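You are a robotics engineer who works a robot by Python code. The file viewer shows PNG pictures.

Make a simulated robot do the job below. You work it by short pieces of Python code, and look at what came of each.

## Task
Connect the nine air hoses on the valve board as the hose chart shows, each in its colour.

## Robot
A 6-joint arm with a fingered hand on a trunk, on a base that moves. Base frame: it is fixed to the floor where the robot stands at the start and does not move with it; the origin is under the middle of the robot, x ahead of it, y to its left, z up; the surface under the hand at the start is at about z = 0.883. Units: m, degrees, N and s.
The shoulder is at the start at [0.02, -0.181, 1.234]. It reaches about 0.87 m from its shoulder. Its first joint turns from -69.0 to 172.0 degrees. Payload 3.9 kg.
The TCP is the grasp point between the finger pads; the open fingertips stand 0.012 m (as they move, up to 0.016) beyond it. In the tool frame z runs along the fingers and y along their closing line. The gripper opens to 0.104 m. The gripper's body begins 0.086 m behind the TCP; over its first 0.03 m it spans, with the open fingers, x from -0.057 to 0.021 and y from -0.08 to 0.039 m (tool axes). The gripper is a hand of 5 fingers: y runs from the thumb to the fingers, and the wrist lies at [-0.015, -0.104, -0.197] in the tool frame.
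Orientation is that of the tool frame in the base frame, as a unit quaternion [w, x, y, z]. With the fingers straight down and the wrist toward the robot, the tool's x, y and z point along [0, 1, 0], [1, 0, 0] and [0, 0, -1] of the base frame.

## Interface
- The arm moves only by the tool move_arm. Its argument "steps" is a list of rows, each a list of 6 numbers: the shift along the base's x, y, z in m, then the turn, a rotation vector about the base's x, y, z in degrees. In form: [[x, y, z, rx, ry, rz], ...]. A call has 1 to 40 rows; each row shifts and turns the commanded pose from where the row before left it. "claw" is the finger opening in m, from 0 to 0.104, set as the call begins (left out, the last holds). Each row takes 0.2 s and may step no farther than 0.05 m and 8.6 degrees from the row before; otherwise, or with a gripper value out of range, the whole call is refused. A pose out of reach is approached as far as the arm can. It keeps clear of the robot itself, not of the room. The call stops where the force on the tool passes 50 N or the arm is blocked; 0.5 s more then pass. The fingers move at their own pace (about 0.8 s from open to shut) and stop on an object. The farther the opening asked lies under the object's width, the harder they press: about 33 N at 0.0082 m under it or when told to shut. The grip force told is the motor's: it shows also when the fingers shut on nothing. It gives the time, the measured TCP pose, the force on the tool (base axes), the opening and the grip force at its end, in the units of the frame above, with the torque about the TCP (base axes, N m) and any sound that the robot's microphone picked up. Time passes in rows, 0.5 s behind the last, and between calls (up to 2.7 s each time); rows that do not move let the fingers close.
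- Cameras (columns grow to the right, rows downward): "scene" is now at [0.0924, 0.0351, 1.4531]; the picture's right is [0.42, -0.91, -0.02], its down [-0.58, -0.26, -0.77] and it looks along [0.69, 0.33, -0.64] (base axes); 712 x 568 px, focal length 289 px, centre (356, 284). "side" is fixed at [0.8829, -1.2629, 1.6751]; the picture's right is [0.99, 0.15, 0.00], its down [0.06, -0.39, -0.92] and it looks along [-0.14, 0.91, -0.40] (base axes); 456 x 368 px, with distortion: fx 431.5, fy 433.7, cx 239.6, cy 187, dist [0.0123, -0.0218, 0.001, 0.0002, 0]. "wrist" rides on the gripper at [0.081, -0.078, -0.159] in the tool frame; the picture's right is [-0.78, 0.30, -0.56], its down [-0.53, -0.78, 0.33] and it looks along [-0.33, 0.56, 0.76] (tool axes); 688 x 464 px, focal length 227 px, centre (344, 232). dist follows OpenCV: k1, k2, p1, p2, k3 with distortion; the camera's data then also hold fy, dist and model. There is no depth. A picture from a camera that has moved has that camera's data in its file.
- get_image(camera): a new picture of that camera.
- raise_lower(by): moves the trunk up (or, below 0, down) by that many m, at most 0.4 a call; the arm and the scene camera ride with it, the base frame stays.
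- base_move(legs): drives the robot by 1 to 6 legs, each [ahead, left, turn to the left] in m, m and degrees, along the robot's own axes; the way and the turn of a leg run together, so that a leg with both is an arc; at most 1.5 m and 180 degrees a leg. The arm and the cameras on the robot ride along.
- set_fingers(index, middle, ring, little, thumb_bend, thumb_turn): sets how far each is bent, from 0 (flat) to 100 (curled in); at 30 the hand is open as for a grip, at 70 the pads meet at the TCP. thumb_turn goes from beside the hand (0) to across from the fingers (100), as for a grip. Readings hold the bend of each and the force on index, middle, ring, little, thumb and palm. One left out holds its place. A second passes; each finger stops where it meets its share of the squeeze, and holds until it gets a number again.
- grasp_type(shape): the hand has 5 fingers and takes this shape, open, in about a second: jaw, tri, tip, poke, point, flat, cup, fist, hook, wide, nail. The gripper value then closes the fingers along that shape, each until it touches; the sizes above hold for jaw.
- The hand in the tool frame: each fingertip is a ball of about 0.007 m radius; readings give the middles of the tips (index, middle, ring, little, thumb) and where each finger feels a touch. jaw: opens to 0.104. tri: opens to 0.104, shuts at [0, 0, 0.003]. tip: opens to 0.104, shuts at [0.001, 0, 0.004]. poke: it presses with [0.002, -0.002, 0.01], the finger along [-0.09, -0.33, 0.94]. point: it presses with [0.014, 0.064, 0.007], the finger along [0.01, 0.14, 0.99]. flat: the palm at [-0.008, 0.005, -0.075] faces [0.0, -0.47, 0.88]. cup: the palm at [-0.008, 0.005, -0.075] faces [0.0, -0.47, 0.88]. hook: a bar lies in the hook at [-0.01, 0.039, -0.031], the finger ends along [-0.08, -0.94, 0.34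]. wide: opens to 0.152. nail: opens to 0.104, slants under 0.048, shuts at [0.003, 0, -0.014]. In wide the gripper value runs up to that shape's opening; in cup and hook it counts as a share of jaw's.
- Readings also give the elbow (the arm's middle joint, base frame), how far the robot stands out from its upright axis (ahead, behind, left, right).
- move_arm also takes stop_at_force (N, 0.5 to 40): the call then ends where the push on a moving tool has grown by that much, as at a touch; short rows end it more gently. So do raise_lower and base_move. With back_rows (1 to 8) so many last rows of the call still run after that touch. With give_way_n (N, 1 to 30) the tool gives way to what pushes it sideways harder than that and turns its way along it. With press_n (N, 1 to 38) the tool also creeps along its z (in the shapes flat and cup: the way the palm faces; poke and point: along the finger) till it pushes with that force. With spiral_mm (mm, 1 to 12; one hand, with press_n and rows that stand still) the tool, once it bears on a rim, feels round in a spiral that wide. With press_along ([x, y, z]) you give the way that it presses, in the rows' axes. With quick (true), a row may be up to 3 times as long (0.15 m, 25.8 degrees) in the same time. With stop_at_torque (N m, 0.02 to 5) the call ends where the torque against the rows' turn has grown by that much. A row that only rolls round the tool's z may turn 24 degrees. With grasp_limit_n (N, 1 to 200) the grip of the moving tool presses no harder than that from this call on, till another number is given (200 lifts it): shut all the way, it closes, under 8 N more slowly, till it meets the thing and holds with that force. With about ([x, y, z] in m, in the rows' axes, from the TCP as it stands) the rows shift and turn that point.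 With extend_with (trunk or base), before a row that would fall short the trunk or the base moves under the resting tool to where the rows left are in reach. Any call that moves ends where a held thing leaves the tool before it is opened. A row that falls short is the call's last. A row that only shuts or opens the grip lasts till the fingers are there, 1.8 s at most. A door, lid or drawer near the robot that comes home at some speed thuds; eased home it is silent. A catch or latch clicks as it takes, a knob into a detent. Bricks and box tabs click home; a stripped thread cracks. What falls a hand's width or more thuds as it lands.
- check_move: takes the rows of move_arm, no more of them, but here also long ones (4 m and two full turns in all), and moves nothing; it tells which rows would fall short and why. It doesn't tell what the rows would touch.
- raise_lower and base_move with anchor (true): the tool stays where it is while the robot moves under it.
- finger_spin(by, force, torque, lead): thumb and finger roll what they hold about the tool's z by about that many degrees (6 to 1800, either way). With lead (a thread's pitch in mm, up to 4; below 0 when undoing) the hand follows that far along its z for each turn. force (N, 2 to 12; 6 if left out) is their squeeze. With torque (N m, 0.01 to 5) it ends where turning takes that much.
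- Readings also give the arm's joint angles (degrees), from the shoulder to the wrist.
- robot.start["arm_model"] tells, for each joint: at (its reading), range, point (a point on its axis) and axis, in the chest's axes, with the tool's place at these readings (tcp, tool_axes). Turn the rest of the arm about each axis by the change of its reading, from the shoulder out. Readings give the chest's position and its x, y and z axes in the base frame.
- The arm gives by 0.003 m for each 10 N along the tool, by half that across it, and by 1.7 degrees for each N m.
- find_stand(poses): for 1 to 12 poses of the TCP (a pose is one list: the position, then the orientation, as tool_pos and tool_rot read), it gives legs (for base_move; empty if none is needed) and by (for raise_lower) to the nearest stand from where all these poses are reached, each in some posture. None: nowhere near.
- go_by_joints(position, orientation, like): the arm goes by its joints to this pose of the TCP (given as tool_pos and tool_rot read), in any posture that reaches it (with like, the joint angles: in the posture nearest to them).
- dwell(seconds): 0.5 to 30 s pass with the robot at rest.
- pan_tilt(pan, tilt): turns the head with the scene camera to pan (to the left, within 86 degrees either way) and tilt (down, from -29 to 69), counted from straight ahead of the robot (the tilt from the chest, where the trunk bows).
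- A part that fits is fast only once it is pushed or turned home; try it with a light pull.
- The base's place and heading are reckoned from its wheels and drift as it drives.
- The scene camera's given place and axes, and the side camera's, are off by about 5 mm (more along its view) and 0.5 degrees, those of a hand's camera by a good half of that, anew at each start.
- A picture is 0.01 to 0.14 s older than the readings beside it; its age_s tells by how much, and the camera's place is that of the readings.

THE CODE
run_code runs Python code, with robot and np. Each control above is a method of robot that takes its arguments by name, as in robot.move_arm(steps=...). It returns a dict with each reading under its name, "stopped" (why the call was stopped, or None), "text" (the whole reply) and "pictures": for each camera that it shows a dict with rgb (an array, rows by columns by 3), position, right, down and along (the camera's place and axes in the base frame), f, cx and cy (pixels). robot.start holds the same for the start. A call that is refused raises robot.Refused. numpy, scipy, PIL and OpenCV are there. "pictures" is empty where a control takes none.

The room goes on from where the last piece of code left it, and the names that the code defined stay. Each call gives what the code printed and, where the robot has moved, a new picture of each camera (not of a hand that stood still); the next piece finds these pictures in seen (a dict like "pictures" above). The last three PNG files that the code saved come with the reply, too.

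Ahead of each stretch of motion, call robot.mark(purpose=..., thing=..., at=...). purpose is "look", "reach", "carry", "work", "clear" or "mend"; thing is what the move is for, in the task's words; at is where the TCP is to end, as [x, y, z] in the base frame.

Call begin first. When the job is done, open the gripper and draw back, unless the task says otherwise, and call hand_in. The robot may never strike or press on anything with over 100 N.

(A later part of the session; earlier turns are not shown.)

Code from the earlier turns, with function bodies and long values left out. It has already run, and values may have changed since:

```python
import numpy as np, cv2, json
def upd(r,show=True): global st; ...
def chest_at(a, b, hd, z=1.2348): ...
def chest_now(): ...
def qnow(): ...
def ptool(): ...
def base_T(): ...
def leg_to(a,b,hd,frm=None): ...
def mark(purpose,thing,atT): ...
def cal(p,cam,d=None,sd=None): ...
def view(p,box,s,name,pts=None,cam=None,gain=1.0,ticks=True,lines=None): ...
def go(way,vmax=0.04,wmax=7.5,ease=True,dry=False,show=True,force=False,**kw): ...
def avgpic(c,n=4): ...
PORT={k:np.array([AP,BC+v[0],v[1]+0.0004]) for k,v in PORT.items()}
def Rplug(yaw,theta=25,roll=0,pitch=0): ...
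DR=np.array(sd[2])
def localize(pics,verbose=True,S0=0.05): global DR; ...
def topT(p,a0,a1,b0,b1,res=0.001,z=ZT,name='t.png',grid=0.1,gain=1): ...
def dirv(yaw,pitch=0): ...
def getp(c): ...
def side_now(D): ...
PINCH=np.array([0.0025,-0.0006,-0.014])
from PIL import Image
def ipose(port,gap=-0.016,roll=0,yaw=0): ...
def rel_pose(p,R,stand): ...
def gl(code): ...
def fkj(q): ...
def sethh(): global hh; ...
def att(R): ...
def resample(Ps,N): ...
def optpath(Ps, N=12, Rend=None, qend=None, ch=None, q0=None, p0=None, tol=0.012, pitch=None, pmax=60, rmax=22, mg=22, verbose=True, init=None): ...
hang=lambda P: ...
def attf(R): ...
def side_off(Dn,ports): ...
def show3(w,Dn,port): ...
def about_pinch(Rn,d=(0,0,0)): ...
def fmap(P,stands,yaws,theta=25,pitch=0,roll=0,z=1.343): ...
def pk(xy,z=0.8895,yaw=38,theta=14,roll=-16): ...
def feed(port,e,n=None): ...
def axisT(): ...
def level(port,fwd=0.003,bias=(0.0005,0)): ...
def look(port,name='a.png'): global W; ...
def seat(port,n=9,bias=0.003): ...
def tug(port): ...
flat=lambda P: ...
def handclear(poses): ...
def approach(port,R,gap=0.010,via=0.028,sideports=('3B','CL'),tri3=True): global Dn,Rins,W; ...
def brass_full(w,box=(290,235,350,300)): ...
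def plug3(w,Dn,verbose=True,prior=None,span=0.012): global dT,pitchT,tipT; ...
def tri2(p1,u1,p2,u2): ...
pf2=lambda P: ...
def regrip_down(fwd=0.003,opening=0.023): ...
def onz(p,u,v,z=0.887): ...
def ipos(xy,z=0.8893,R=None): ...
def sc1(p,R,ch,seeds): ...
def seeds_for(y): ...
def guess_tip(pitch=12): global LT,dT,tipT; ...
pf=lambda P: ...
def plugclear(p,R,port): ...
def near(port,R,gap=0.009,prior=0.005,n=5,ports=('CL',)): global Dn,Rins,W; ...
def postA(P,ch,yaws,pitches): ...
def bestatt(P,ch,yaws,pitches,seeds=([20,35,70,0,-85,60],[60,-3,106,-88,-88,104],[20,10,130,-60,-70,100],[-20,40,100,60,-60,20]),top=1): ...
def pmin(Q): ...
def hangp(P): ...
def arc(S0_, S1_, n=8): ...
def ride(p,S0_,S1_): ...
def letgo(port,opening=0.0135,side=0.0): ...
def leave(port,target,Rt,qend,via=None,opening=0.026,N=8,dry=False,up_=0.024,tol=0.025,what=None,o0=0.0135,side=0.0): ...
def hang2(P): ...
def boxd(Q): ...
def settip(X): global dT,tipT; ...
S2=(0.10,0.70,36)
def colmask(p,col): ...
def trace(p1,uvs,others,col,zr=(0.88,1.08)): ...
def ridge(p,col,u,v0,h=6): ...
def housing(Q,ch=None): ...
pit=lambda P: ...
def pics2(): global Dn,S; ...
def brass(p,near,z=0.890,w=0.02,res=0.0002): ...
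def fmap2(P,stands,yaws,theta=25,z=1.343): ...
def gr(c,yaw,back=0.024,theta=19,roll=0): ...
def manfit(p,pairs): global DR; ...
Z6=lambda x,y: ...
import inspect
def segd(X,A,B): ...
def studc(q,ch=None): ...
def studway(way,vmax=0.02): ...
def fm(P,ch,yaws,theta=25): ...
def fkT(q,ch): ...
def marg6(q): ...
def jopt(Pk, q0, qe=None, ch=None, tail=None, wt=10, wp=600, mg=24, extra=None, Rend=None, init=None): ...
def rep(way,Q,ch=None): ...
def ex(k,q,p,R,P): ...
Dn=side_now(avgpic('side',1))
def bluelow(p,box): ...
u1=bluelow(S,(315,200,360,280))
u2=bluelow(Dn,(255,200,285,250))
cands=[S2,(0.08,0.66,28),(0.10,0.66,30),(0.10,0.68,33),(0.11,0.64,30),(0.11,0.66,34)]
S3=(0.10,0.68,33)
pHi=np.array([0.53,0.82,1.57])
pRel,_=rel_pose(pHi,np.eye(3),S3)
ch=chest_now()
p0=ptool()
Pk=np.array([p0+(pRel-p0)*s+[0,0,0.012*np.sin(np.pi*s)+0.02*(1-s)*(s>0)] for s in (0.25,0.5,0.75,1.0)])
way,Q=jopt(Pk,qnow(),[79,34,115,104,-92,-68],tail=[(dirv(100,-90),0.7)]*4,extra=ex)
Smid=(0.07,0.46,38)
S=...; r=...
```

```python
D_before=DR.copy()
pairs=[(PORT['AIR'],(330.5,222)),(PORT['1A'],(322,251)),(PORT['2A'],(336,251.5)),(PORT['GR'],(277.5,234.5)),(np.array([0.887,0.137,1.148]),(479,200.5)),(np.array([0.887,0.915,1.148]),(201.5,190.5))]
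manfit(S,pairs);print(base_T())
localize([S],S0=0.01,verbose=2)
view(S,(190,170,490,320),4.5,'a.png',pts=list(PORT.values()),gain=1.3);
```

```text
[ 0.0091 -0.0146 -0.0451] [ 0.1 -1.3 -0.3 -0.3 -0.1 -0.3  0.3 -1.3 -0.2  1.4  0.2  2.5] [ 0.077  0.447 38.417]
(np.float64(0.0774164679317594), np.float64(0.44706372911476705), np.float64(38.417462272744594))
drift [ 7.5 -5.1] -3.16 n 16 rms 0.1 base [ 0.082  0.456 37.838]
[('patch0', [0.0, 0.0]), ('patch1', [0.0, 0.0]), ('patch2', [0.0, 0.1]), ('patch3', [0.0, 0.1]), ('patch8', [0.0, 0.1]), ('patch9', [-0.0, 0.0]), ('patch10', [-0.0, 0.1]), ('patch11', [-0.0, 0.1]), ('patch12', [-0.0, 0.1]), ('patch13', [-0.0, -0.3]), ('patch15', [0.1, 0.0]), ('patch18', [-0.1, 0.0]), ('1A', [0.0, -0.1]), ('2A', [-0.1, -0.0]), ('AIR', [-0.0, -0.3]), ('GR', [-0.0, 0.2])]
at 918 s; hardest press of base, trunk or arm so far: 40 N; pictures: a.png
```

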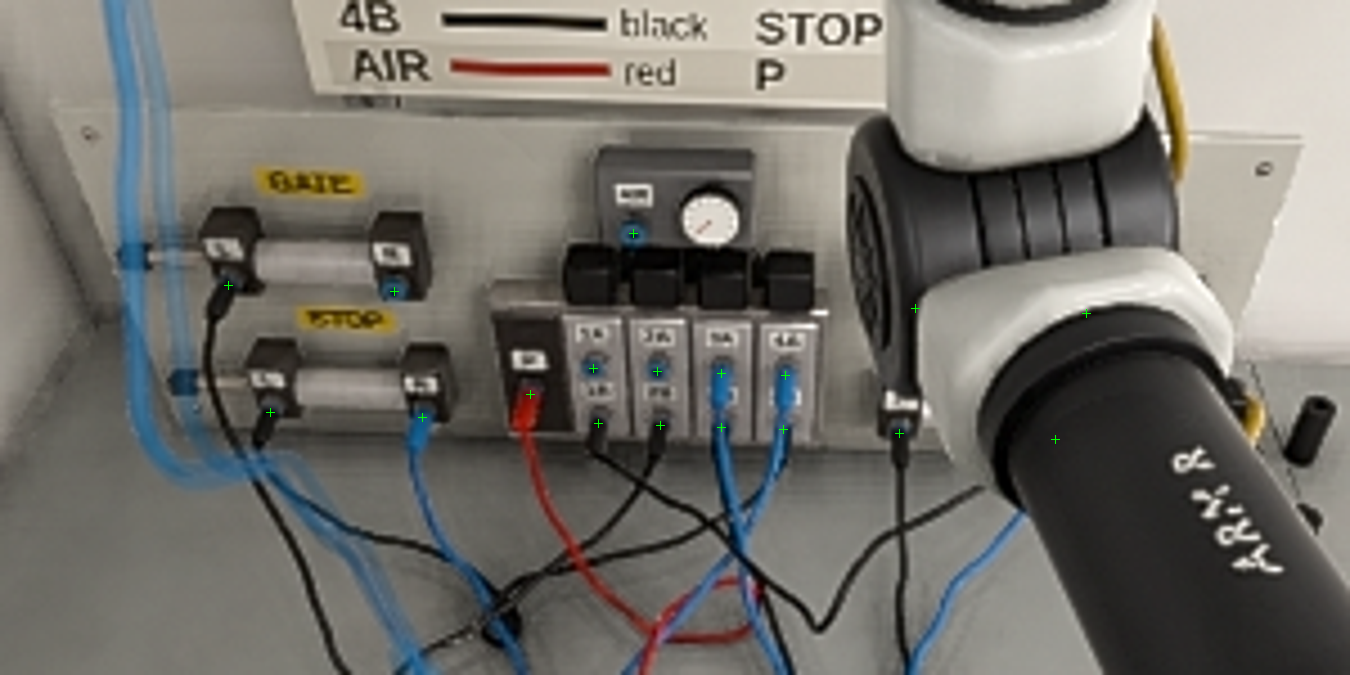

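```python
r=upd(robot.base_move(legs=[leg_to(*S3)]));S=cal(avgpic('scene',3),'scene');localize([S],S0=0.02)
topT(S,0.38,0.92,0.1,1.05,0.0007,z=0.885,name='a.png',grid=0.05,gain=1.3);
```

```text
t 920.3 stop None T [0.5389 0.8162 1.57  ] F [ 0.3497 -0.6146 -0.2   ] M [ 0.0017 -0.0316 -0.02  ] gap 0.0092 gf 3.8 ff [3.5, 0.0, 0.1, 0.1, 3.5, 0.0] q [78.3, 27.1, 0.0, 115.7, 95.8, -91.3, -62.2]
{'touch': [[0.0036, 0.005, -0.0139], None, None, None, [0.0029, -0.0081, -0.0153]], 'hardest press of base, trunk or arm so far': '40 N', 'stops so far': 1}
drift [ 9.9 -4.5] -2.96 n 14 rms 0.12 base [ 0.106  0.684 32.741]
at 922 s; hardest press of base, trunk or arm so far: 40 N; pictures: scene, wrist, side, a.png
```

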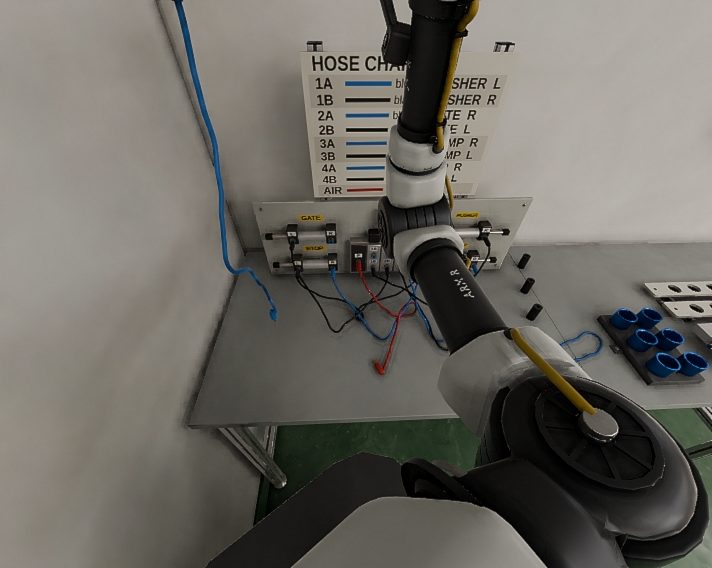

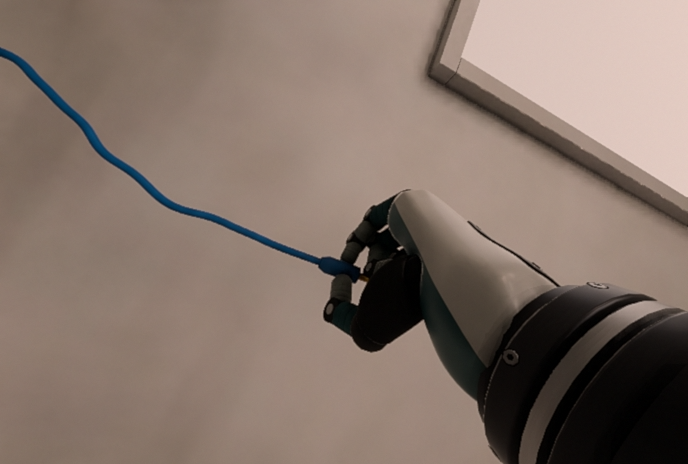

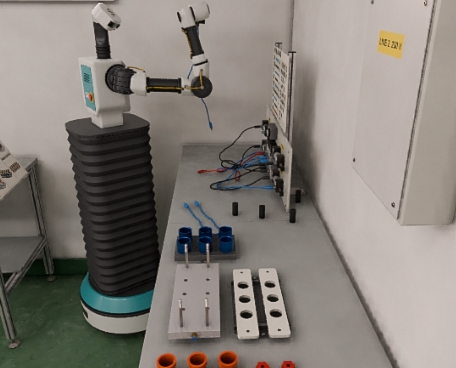

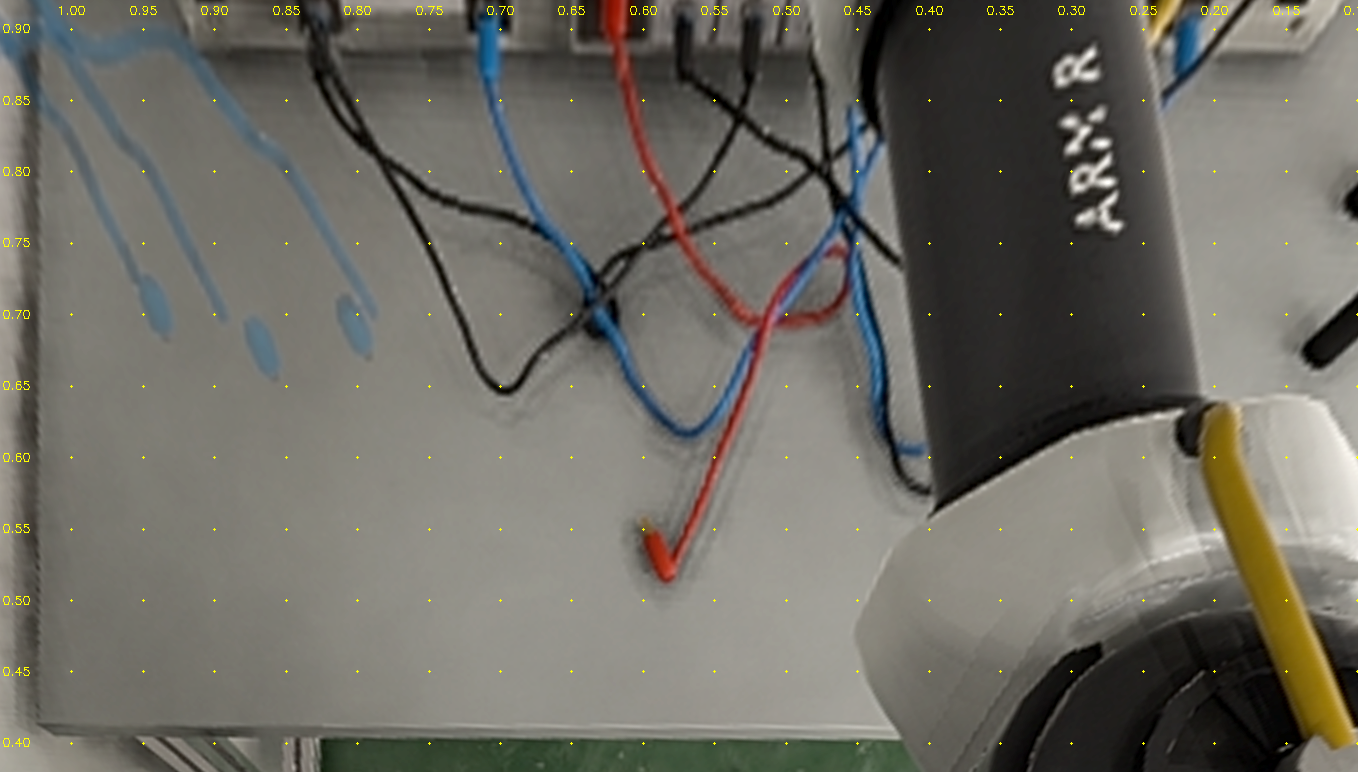

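```python
ch=chest_now();cp,C=ch
cset=np.array([0.540,0.385]);pS,RS=gr(cset,8,back=0.023,theta=19)
s,qS=sc1(pS,RS,ch,[[10,55,90,80,-75,-45],[-20,40,100,60,-60,-50]]);print(pS,s,qS)
def exB(k,q,p,R,P):
    Hh=2*P[4]-P[5];X=np.array([P[2],P[4],P[5],Hh])
    return np.r_[np.clip(X[:,0]-0.76,0,None)*600,np.clip(X[:,1]-0.94,0,None)*600,max(1.06-P[2,2],0)*600*(P[2,0]>0.33),max(1.0-min(P[4,2],P[5,2],Hh[2]),0)*600]
Pk=np.array([(0.52,0.835,1.50),(0.51,0.83,1.43),(0.515,0.76,1.385),(0.53,0.67,1.345),(0.545,0.58,1.285),(0.55,0.50,1.21),(0.545,0.44,1.12),(0.53,0.40,1.03),(0.52,0.385,0.96),pS+[0,0,0.025]])
tl=[(dirv(100,-80),0.5)]*2+[(dirv(100,-70),0.5),(dirv(110,-60),0.5),(dirv(120,-50),0.5),(dirv(135,-40),0.5),(dirv(150,-25),0.5),(dirv(170,-12),0.7),(dirv(183,-3),1),None]
way,Q=jopt(Pk,qnow(),qS,tail=tl,extra=exB,Rend=RS,wp=250);rep(way,Q)
```

```text
[0.515  0.3821 0.8744] 32.272823848005025 [-33.7272  78.0204  85.428  126.2876 -67.0276 -87.0965]
[0.524 0.836 1.498] axis yaw,pitch [145. -78.] z [ 0.26  0.89 -0.37] [ 68.  28. 119. 103. -88. -61.] m 25 body 0.257 stud 0.79 hand a 0.567
[0.513 0.826 1.429] axis yaw,pitch [-175.  -69.] z [ 0.12  0.84 -0.52] [ 59.  33. 120. 112. -87. -57.] m 24 body 0.247 stud 0.75 hand a 0.575
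[0.518 0.761 1.384] axis yaw,pitch [-156.  -56.] z [ 0.06  0.68 -0.73] [ 55.  48. 120. 124. -88. -49.] m 24 body 0.287 stud 0.68 hand a 0.589
[0.534 0.674 1.343] axis yaw,pitch [-156.  -33.] z [-0.09  0.41 -0.91] [ 48.  64. 115. 134. -93. -38.] m 22 body 0.322 stud 0.62 hand a 0.619
[0.553 0.595 1.282] axis yaw,pitch [-165.   -4.] z [-0.41  0.16 -0.9 ] [ 34.  75. 104. 140. -99. -29.] m 13 body 0.36 stud 0.61 hand a 0.658
[0.564 0.52  1.2  ] axis yaw,pitch [-177.   19.] z [-0.7   0.05 -0.71] [  16.   80.   92.  141. -105.  -25.] m 8 body 0.369 stud 0.59 hand a 0.678
[0.558 0.455 1.105] axis yaw,pitch [171.  31.] z [-0.82  0.08 -0.56] [  -1.   79.   80.  139. -105.  -31.] m 9 body 0.364 stud 0.57 hand a 0.676
[0.537 0.408 1.017] axis yaw,pitch [169.  28.] z [-0.79  0.1  -0.6 ] [ -12.   77.   74.  135. -100.  -47.] m 11 body 0.354 stud 0.56 hand a 0.656
[0.521 0.39  0.951] axis yaw,pitch [177.  15.] z [-0.64  0.06 -0.77] [-21.  76.  76. 132. -90. -67.] m 12 body 0.352 stud 0.54 hand a 0.631
[0.519 0.382 0.895] axis yaw,pitch [-171.   -4.] z [-0.35 -0.04 -0.94] [-35.  82.  85. 132. -68. -88.] m 6 body 0.369 stud 0.55 hand a 0.613
at 922 s; hardest press of base, trunk or arm so far: 40 N; pictures: none, as the robot has not moved
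```

```python
cset=np.array([0.535,0.425]);pS,RS=gr(cset,6,back=0.023,theta=19)
s,qS=sc1(pS,RS,ch,[[10,55,90,80,-75,-45],[-20,40,100,60,-60,-50]]);print(pS,s,qS)
Pk=np.array([(0.52,0.845,1.50),(0.505,0.85,1.43),(0.51,0.785,1.385),(0.525,0.70,1.345),(0.54,0.61,1.285),(0.55,0.53,1.21),(0.545,0.47,1.12),(0.525,0.435,1.03),(0.515,0.425,0.96),pS+[0,0,0.025]])
way,Q=jopt(Pk,qnow(),qS,tail=tl,extra=exB,Rend=RS,wp=250,init=Q);way[-1]=(pS+[0,0,0.025],RS);rep(way,Q)
print(go(way,dry=True,vmax=0.035))
```

```text
[0.5099 0.423  0.8744] 32.39819072691426 [-33.6018  77.5101  92.7048 123.4299 -61.7299 -79.1122]
[0.523 0.846 1.498] axis yaw,pitch [140. -78.] z [ 0.25  0.9  -0.35] [ 68.  26. 118. 102. -89. -63.] m 26 body 0.25 stud 0.8 hand a 0.568
[0.508 0.845 1.429] axis yaw,pitch [179. -71.] z [ 0.09  0.88 -0.47] [ 58.  28. 119. 111. -87. -61.] m 25 body 0.231 stud 0.77 hand a 0.573
[0.513 0.786 1.384] axis yaw,pitch [-157.  -61.] z [ 0.04  0.75 -0.67] [ 54.  42. 120. 122. -88. -55.] m 24 body 0.267 stud 0.7 hand a 0.586
[0.529 0.702 1.343] axis yaw,pitch [-153.  -40.] z [-0.07  0.51 -0.86] [ 48.  59. 116. 133. -92. -45.] m 23 body 0.317 stud 0.63 hand a 0.613
[0.546 0.621 1.282] axis yaw,pitch [-160.  -12.] z [-0.35  0.24 -0.91] [ 36.  71. 107. 140. -97. -35.] m 17 body 0.349 stud 0.61 hand a 0.651
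[0.561 0.548 1.202] axis yaw,pitch [-171.   13.] z [-0.63  0.09 -0.77] [  18.   77.   95.  141. -102.  -30.] m 11 body 0.362 stud 0.59 hand a 0.675
[0.555 0.485 1.108] axis yaw,pitch [178.  27.] z [-0.78  0.07 -0.62] [   2.   78.   85.  139. -103.  -34.] m 10 body 0.359 stud 0.58 hand a 0.671
[0.531 0.444 1.019] axis yaw,pitch [175.  26.] z [-0.78  0.08 -0.62] [-10.  75.  80. 134. -99. -46.] m 13 body 0.35 stud 0.56 hand a 0.648
[0.516 0.43  0.952] axis yaw,pitch [179.  14.] z [-0.64  0.05 -0.77] [-20.  75.  83. 130. -87. -63.] m 13 body 0.349 stud 0.56 hand a 0.625
[0.51  0.423 0.899] axis yaw,pitch [-174.   -6.] z [-0.32 -0.03 -0.95] [-35.  82.  93. 129. -63. -80.] m 6 body 0.327 stud 0.56 hand a 0.599
rows 31 err 0.0 qmin [ -46.   27.   81.   97. -103.  -90.] qmax [ 76.  93. 119. 145. -53. -31.] qend [-46.  93.  93. 145. -53. -90.] step 12.0 elbow minz 1.215 wrist max a,b 0.712 0.646
    hand a<=0.674 (end 0.599) z>=0.910 b<=0.844 | cam a<=0.639
True
at 926 s; hardest press of base, trunk or arm so far: 40 N; pictures: scene, wrist, side
```

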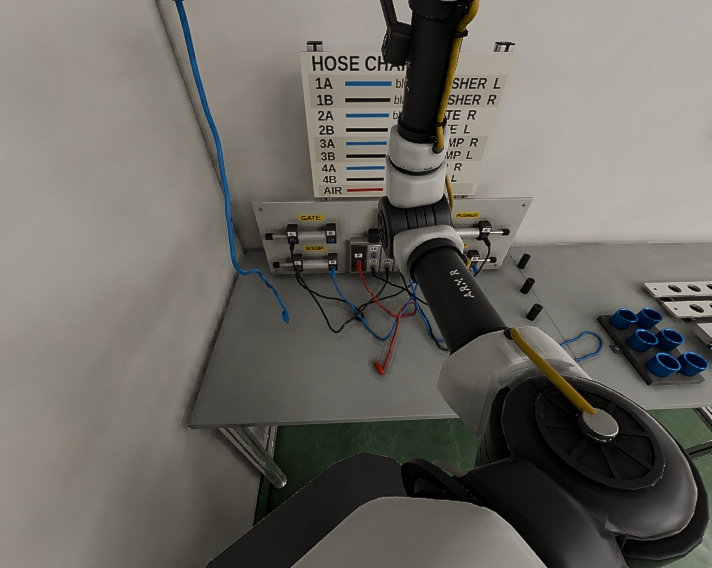

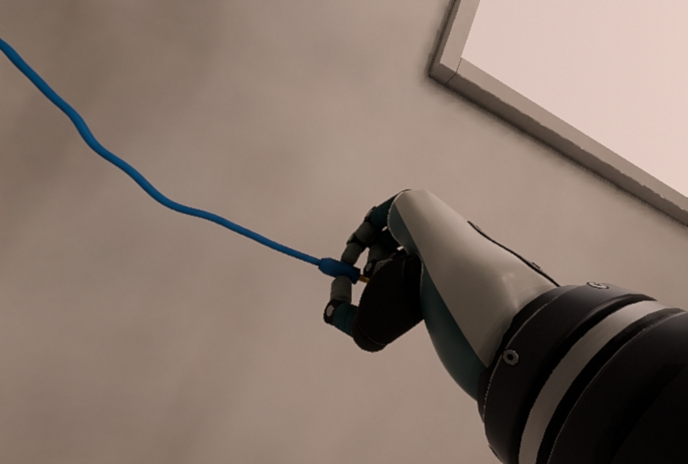

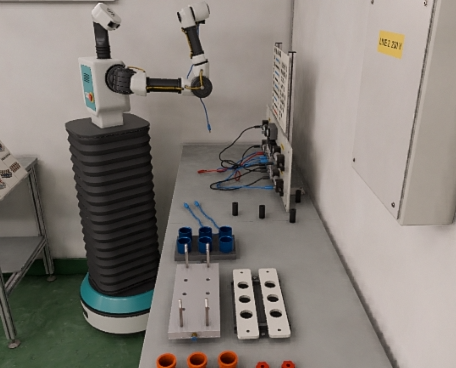

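```python
Rl=Rplug(186,theta=19,pitch=8);way[-1]=(pS+[0,0,0.022],Rl)
if go(way,dry=True,vmax=0.035):
    mark('carry','far blue hose: lay it on the front strip',pS)
    r=go(way,vmax=0.035)
    S=getp('scene');W=getp('wrist')
    topT(S,0.36,0.80,0.3,1.03,0.0006,z=0.885,name='a.png',grid=0.05,gain=1.3);view(W,(270,220,380,320),7,'b.png',gain=2.2)
```

```text
rows 30 err 0.0 qmin [ -25.   27.   81.   97. -103.  -72.] qmax [ 76.  79. 119. 142. -75. -31.] qend [-25.  74.  89. 120. -75. -72.] step 8.0 elbow minz 1.215 wrist max a,b 0.712 0.646
    hand a<=0.674 (end 0.610) z>=0.905 b<=0.844 | cam a<=0.639
rows 30 err 0.0 qmin [ -25.   27.   81.   97. -103.  -72.] qmax [ 76.  79. 119. 142. -75. -31.] qend [-25.  74.  89. 120. -75. -72.] step 8.0 elbow minz 1.215 wrist max a,b 0.712 0.646
    hand a<=0.674 (end 0.610) z>=0.905 b<=0.844 | cam a<=0.639
t 937.5 stop None T [0.5075 0.4195 0.8951] F [ 0.0342  0.5088 -0.4   ] M [-0.0263  0.0175  0.02  ] gap 0.0069 gf 3.8 ff [4.4, 0.0, 0.1, 0.0, 4.4, 0.0] q [-27.8, 75.6, 0.0, 90.3, 122.3, -73.3, -72.6]
{'touch': [[0.0034, 0.005, -0.0137], None, None, None, [0.0033, -0.0083, -0.0151]], "joints allow a turn about the tool's z of": [10.0, -30.0], 'hardest press of base, trunk or arm so far': '40 N', 'stops so far': 1}
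at 937 s; hardest press of base, trunk or arm so far: 40 N; pictures: scene, wrist, side, a.png, b.png
```

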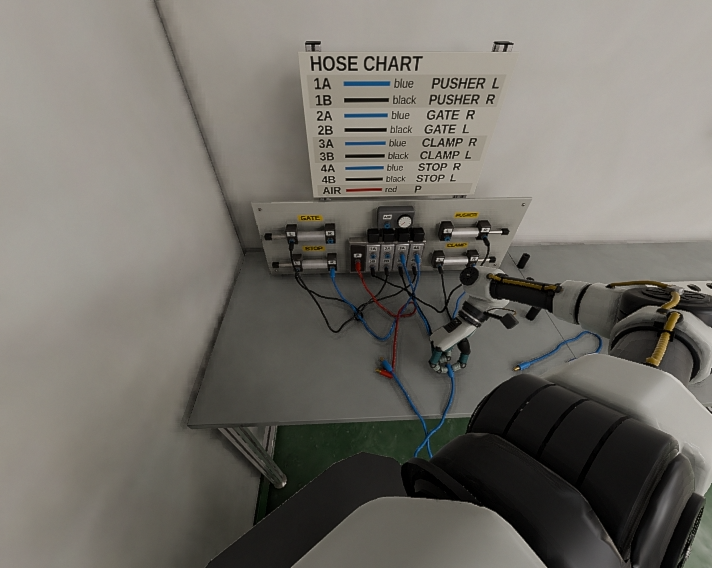

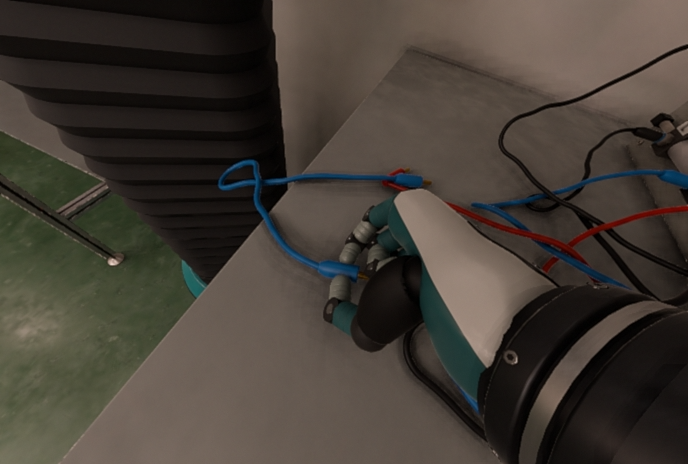

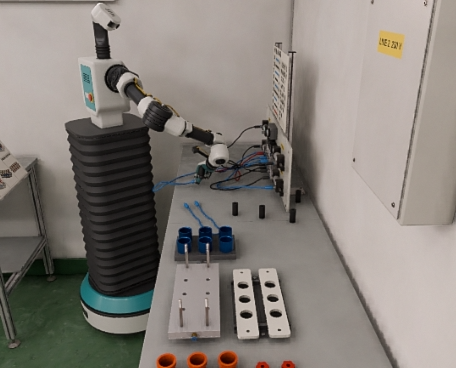

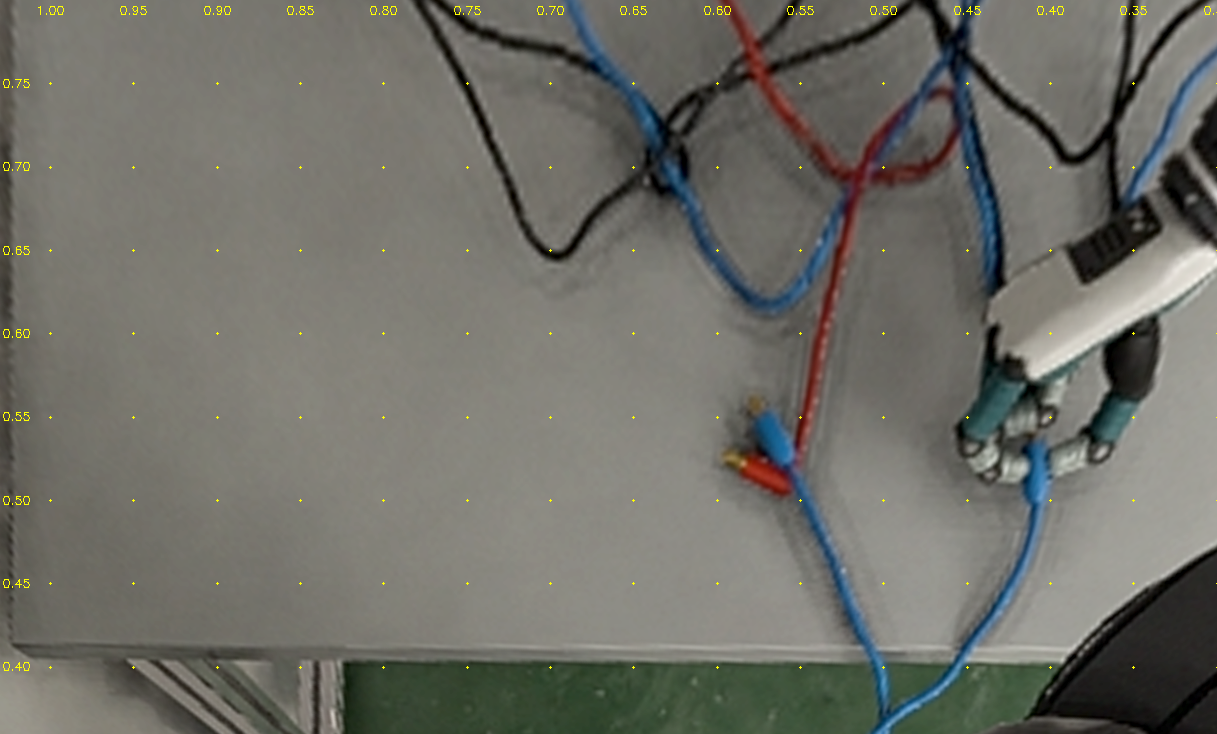

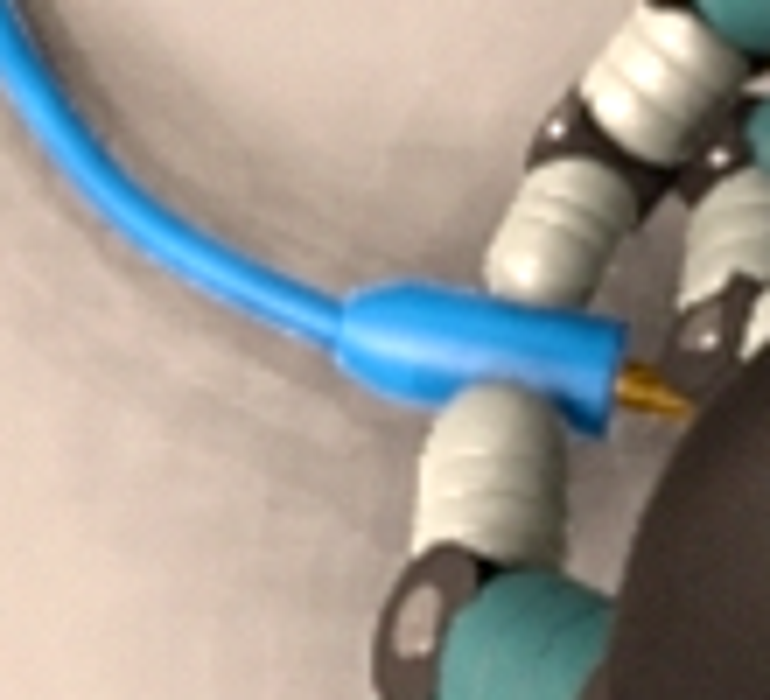

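```python
W=cal(avgpic('wrist',2),'wrist');S=cal(avgpic('scene',2),'scene');Dn=side_now(avgpic('side',3))
view(W,(200,130,460,310),5,'a.png',gain=2.2);view(Dn,(140,145,240,205),12,'b.png',gain=1.5);view(S,(350,330,490,480),7,'c.png',gain=1.6)
```

```text
at 937 s; hardest press of base, trunk or arm so far: 40 N; pictures: a.png, b.png, c.png
```

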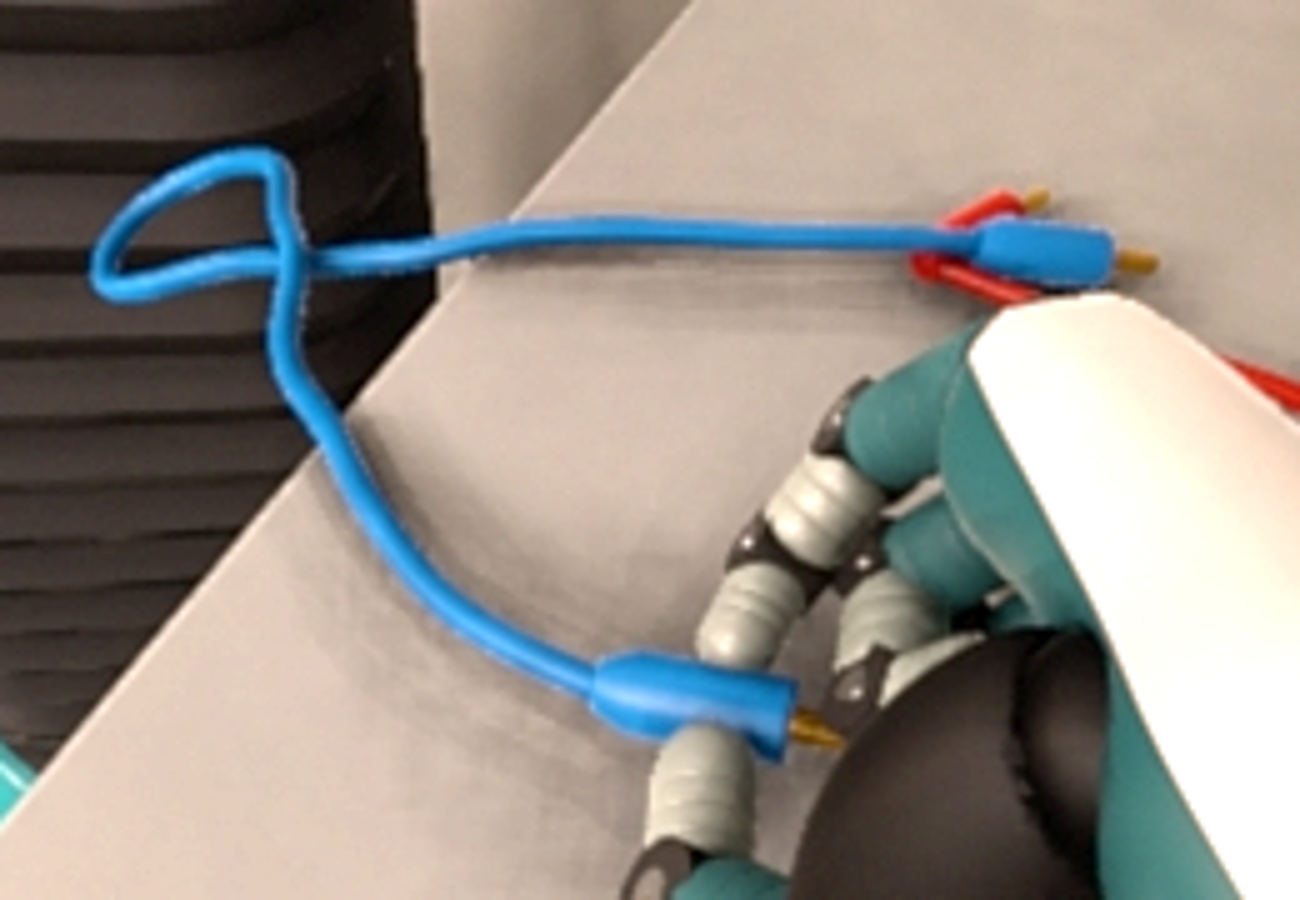

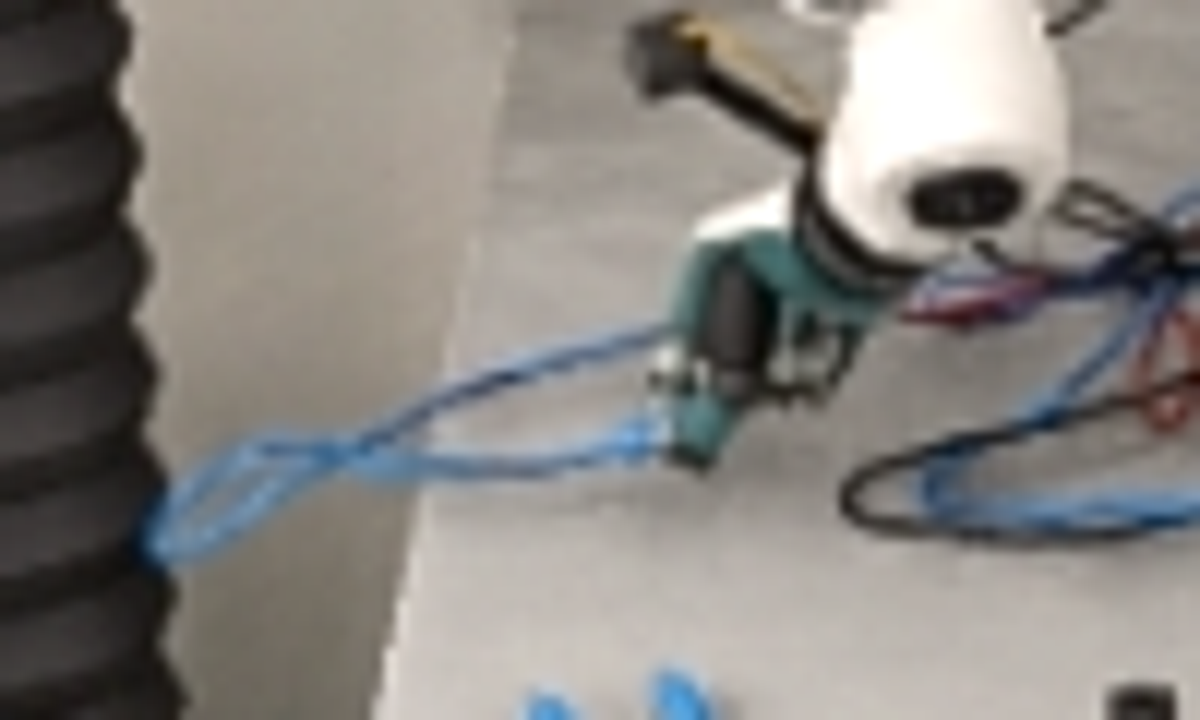

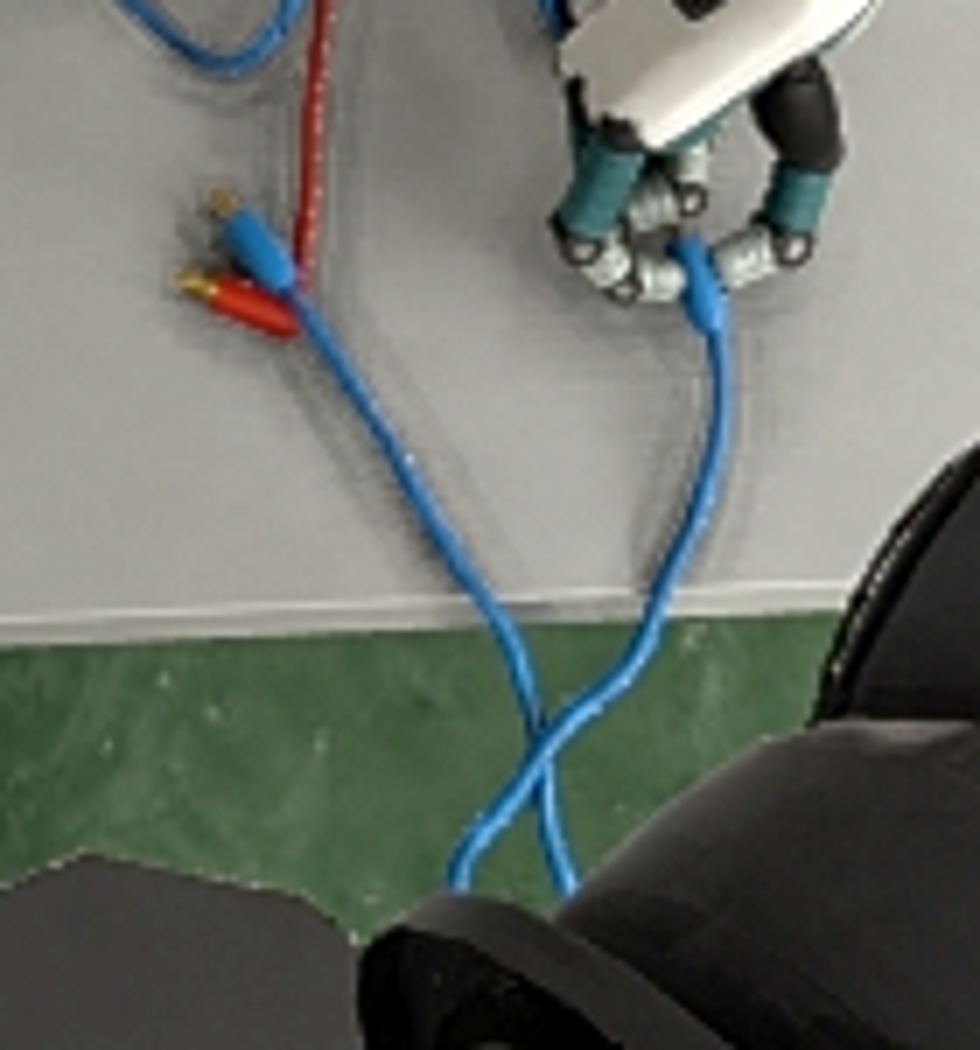

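```python
print(tri2(W,(427.4,182.8),S,(381.7,359)),tri2(W,(407,170),S,(377.7,370.5)))
print('apex',tri2(W,(220,185),Dn,(153,190)),'cross',tri2(W,(257,182),S,(427.5,437)))
ch=chest_now()
def fmq(P,ch,yaws,theta,seeds,pitch=0,roll=0):
    out=[]
    for y in yaws:
        R=Rplug(y,theta=theta,pitch=pitch,roll=roll);s,q=sc1(np.array(P),R,ch,seeds);out.append('.' if q is None else (int(min(s,88-q[1])),q.round().astype(int).tolist()))
    return out
for P in ((0.53,0.43),(0.55,0.46),(0.57,0.475),(0.54,0.40)):
    print(P,'fwd',fmq(list(P)+[0.875],ch,(-30,-20,-10,0),25,[[20,35,70,0,-85,125],[-10,40,100,0,-70,140]]))
    print('   rev',fmq(list(P)+[0.875],ch,(150,160,170,180),19,[qnow()],pitch=4))
```

```text
(array([0.5532, 0.5785, 0.8929]), np.float64(0.0016514794575852219)) (array([0.5244, 0.5916, 0.8888]), np.float64(0.002562971235725761))
apex (array([0.3033, 0.4919, 0.8343]), np.float64(0.008658417090871284)) cross (array([0.37  , 0.4943, 0.8685]), np.float64(0.0020024353689614646))
(0.53, 0.43) fwd ['.', (4, [-18, 16, 110, -26, -111, 148]), (11, [-22, 16, 113, -27, -103, 142]), (19, [-28, 18, 116, -27, -96, 138])]
   rev ['.', (3, [-43, 85, 90, 145, -45, -74]), (11, [-32, 77, 89, 128, -58, -69]), (18, [-23, 70, 88, 116, -71, -70])]
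(0.55, 0.46) fwd ['.', (4, [-11, 11, 105, -30, -111, 145]), (11, [-16, 12, 109, -32, -104, 139]), (18, [-20, 13, 112, -31, -97, 133])]
   rev [(4, [-41, 83, 94, 141, -36, -61]), (12, [-31, 75, 92, 125, -50, -58]), (19, [-22, 68, 89, 115, -64, -60]), (25, [-14, 62, 87, 107, -77, -63])]
(0.57, 0.475) fwd ['.', (4, [-6, 10, 101, -32, -110, 144]), (11, [-11, 11, 105, -33, -104, 137]), (18, [-16, 12, 108, -32, -97, 131])]
   rev [(13, [-31, 75, 94, 123, -42, -48]), (19, [-22, 68, 90, 114, -57, -51]), (25, [-13, 62, 87, 107, -71, -56]), (30, [-6, 57, 83, 101, -83, -62])]
(0.54, 0.4) fwd ['.', (5, [-20, 23, 110, -18, -110, 152]), (12, [-26, 24, 113, -19, -103, 147]), (20, [-31, 27, 116, -19, -95, 144])]
   rev ['.', (5, [-40, 83, 83, 145, -51, -76]), (12, [-30, 76, 82, 129, -63, -73]), (18, [-21, 70, 81, 118, -75, -74])]
at 937 s; hardest press of base, trunk or arm so far: 40 N; pictures: none, as the robot has not moved
```

```python
Rl=Rplug(169,theta=19,pitch=7);pin=np.array([0.550,0.456,0.905]);pl=pin-Rl@PINCH
way=[((ptool()+pl)/2+[0,0,0.006],Rplug(177,theta=19,pitch=9)),(pl,Rl)]
mark('mend','far blue hose: draw its loop onto the table',pl)
r=go(way,vmax=0.012,wmax=3)
S=getp('scene');W=getp('wrist');Dn=side_now(avgpic('side',2))
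topT(S,0.28,0.72,0.3,0.8,0.0005,z=0.885,name='a.png',grid=0.05,gain=1.3);view(W,(200,130,460,310),5,'b.png',gain=2.2);view(Dn,(140,145,240,205),10,'c.png',gain=1.5);
```

```text
rows 8 err 0.0 qmin [-26.  72.  89. 120. -75. -71.] qmax [-23.  74.  89. 122. -65. -59.] qend [-23.  72.  89. 120. -65. -59.] step 2.0 elbow minz 1.233 wrist max a,b 0.627 0.336
    hand a<=0.647 (end 0.647) z>=0.901 b<=0.515 | cam a<=0.540
t 940.1 stop None T [0.5473 0.4605 0.892 ] F [-0.4907 -0.2815  0.4   ] M [-0.0097  0.0026  0.03  ] gap 0.007 gf 3.3 ff [4.3, 0.0, 0.0, 0.1, 4.4, 0.0] q [-24.4, 73.1, 0.0, 90.5, 121.8, -63.1, -59.2]
{'touch': [[0.0021, 0.0049, -0.0134], None, None, None, [0.0035, -0.0077, -0.0145]], "joints allow a turn about the tool's z of": [20.0, -40.0], 'hardest press of base, trunk or arm so far': '40 N', 'stops so far': 1}
at 940 s; hardest press of base, trunk or arm so far: 40 N; pictures: scene, wrist, side, a.png, b.png, c.png
```

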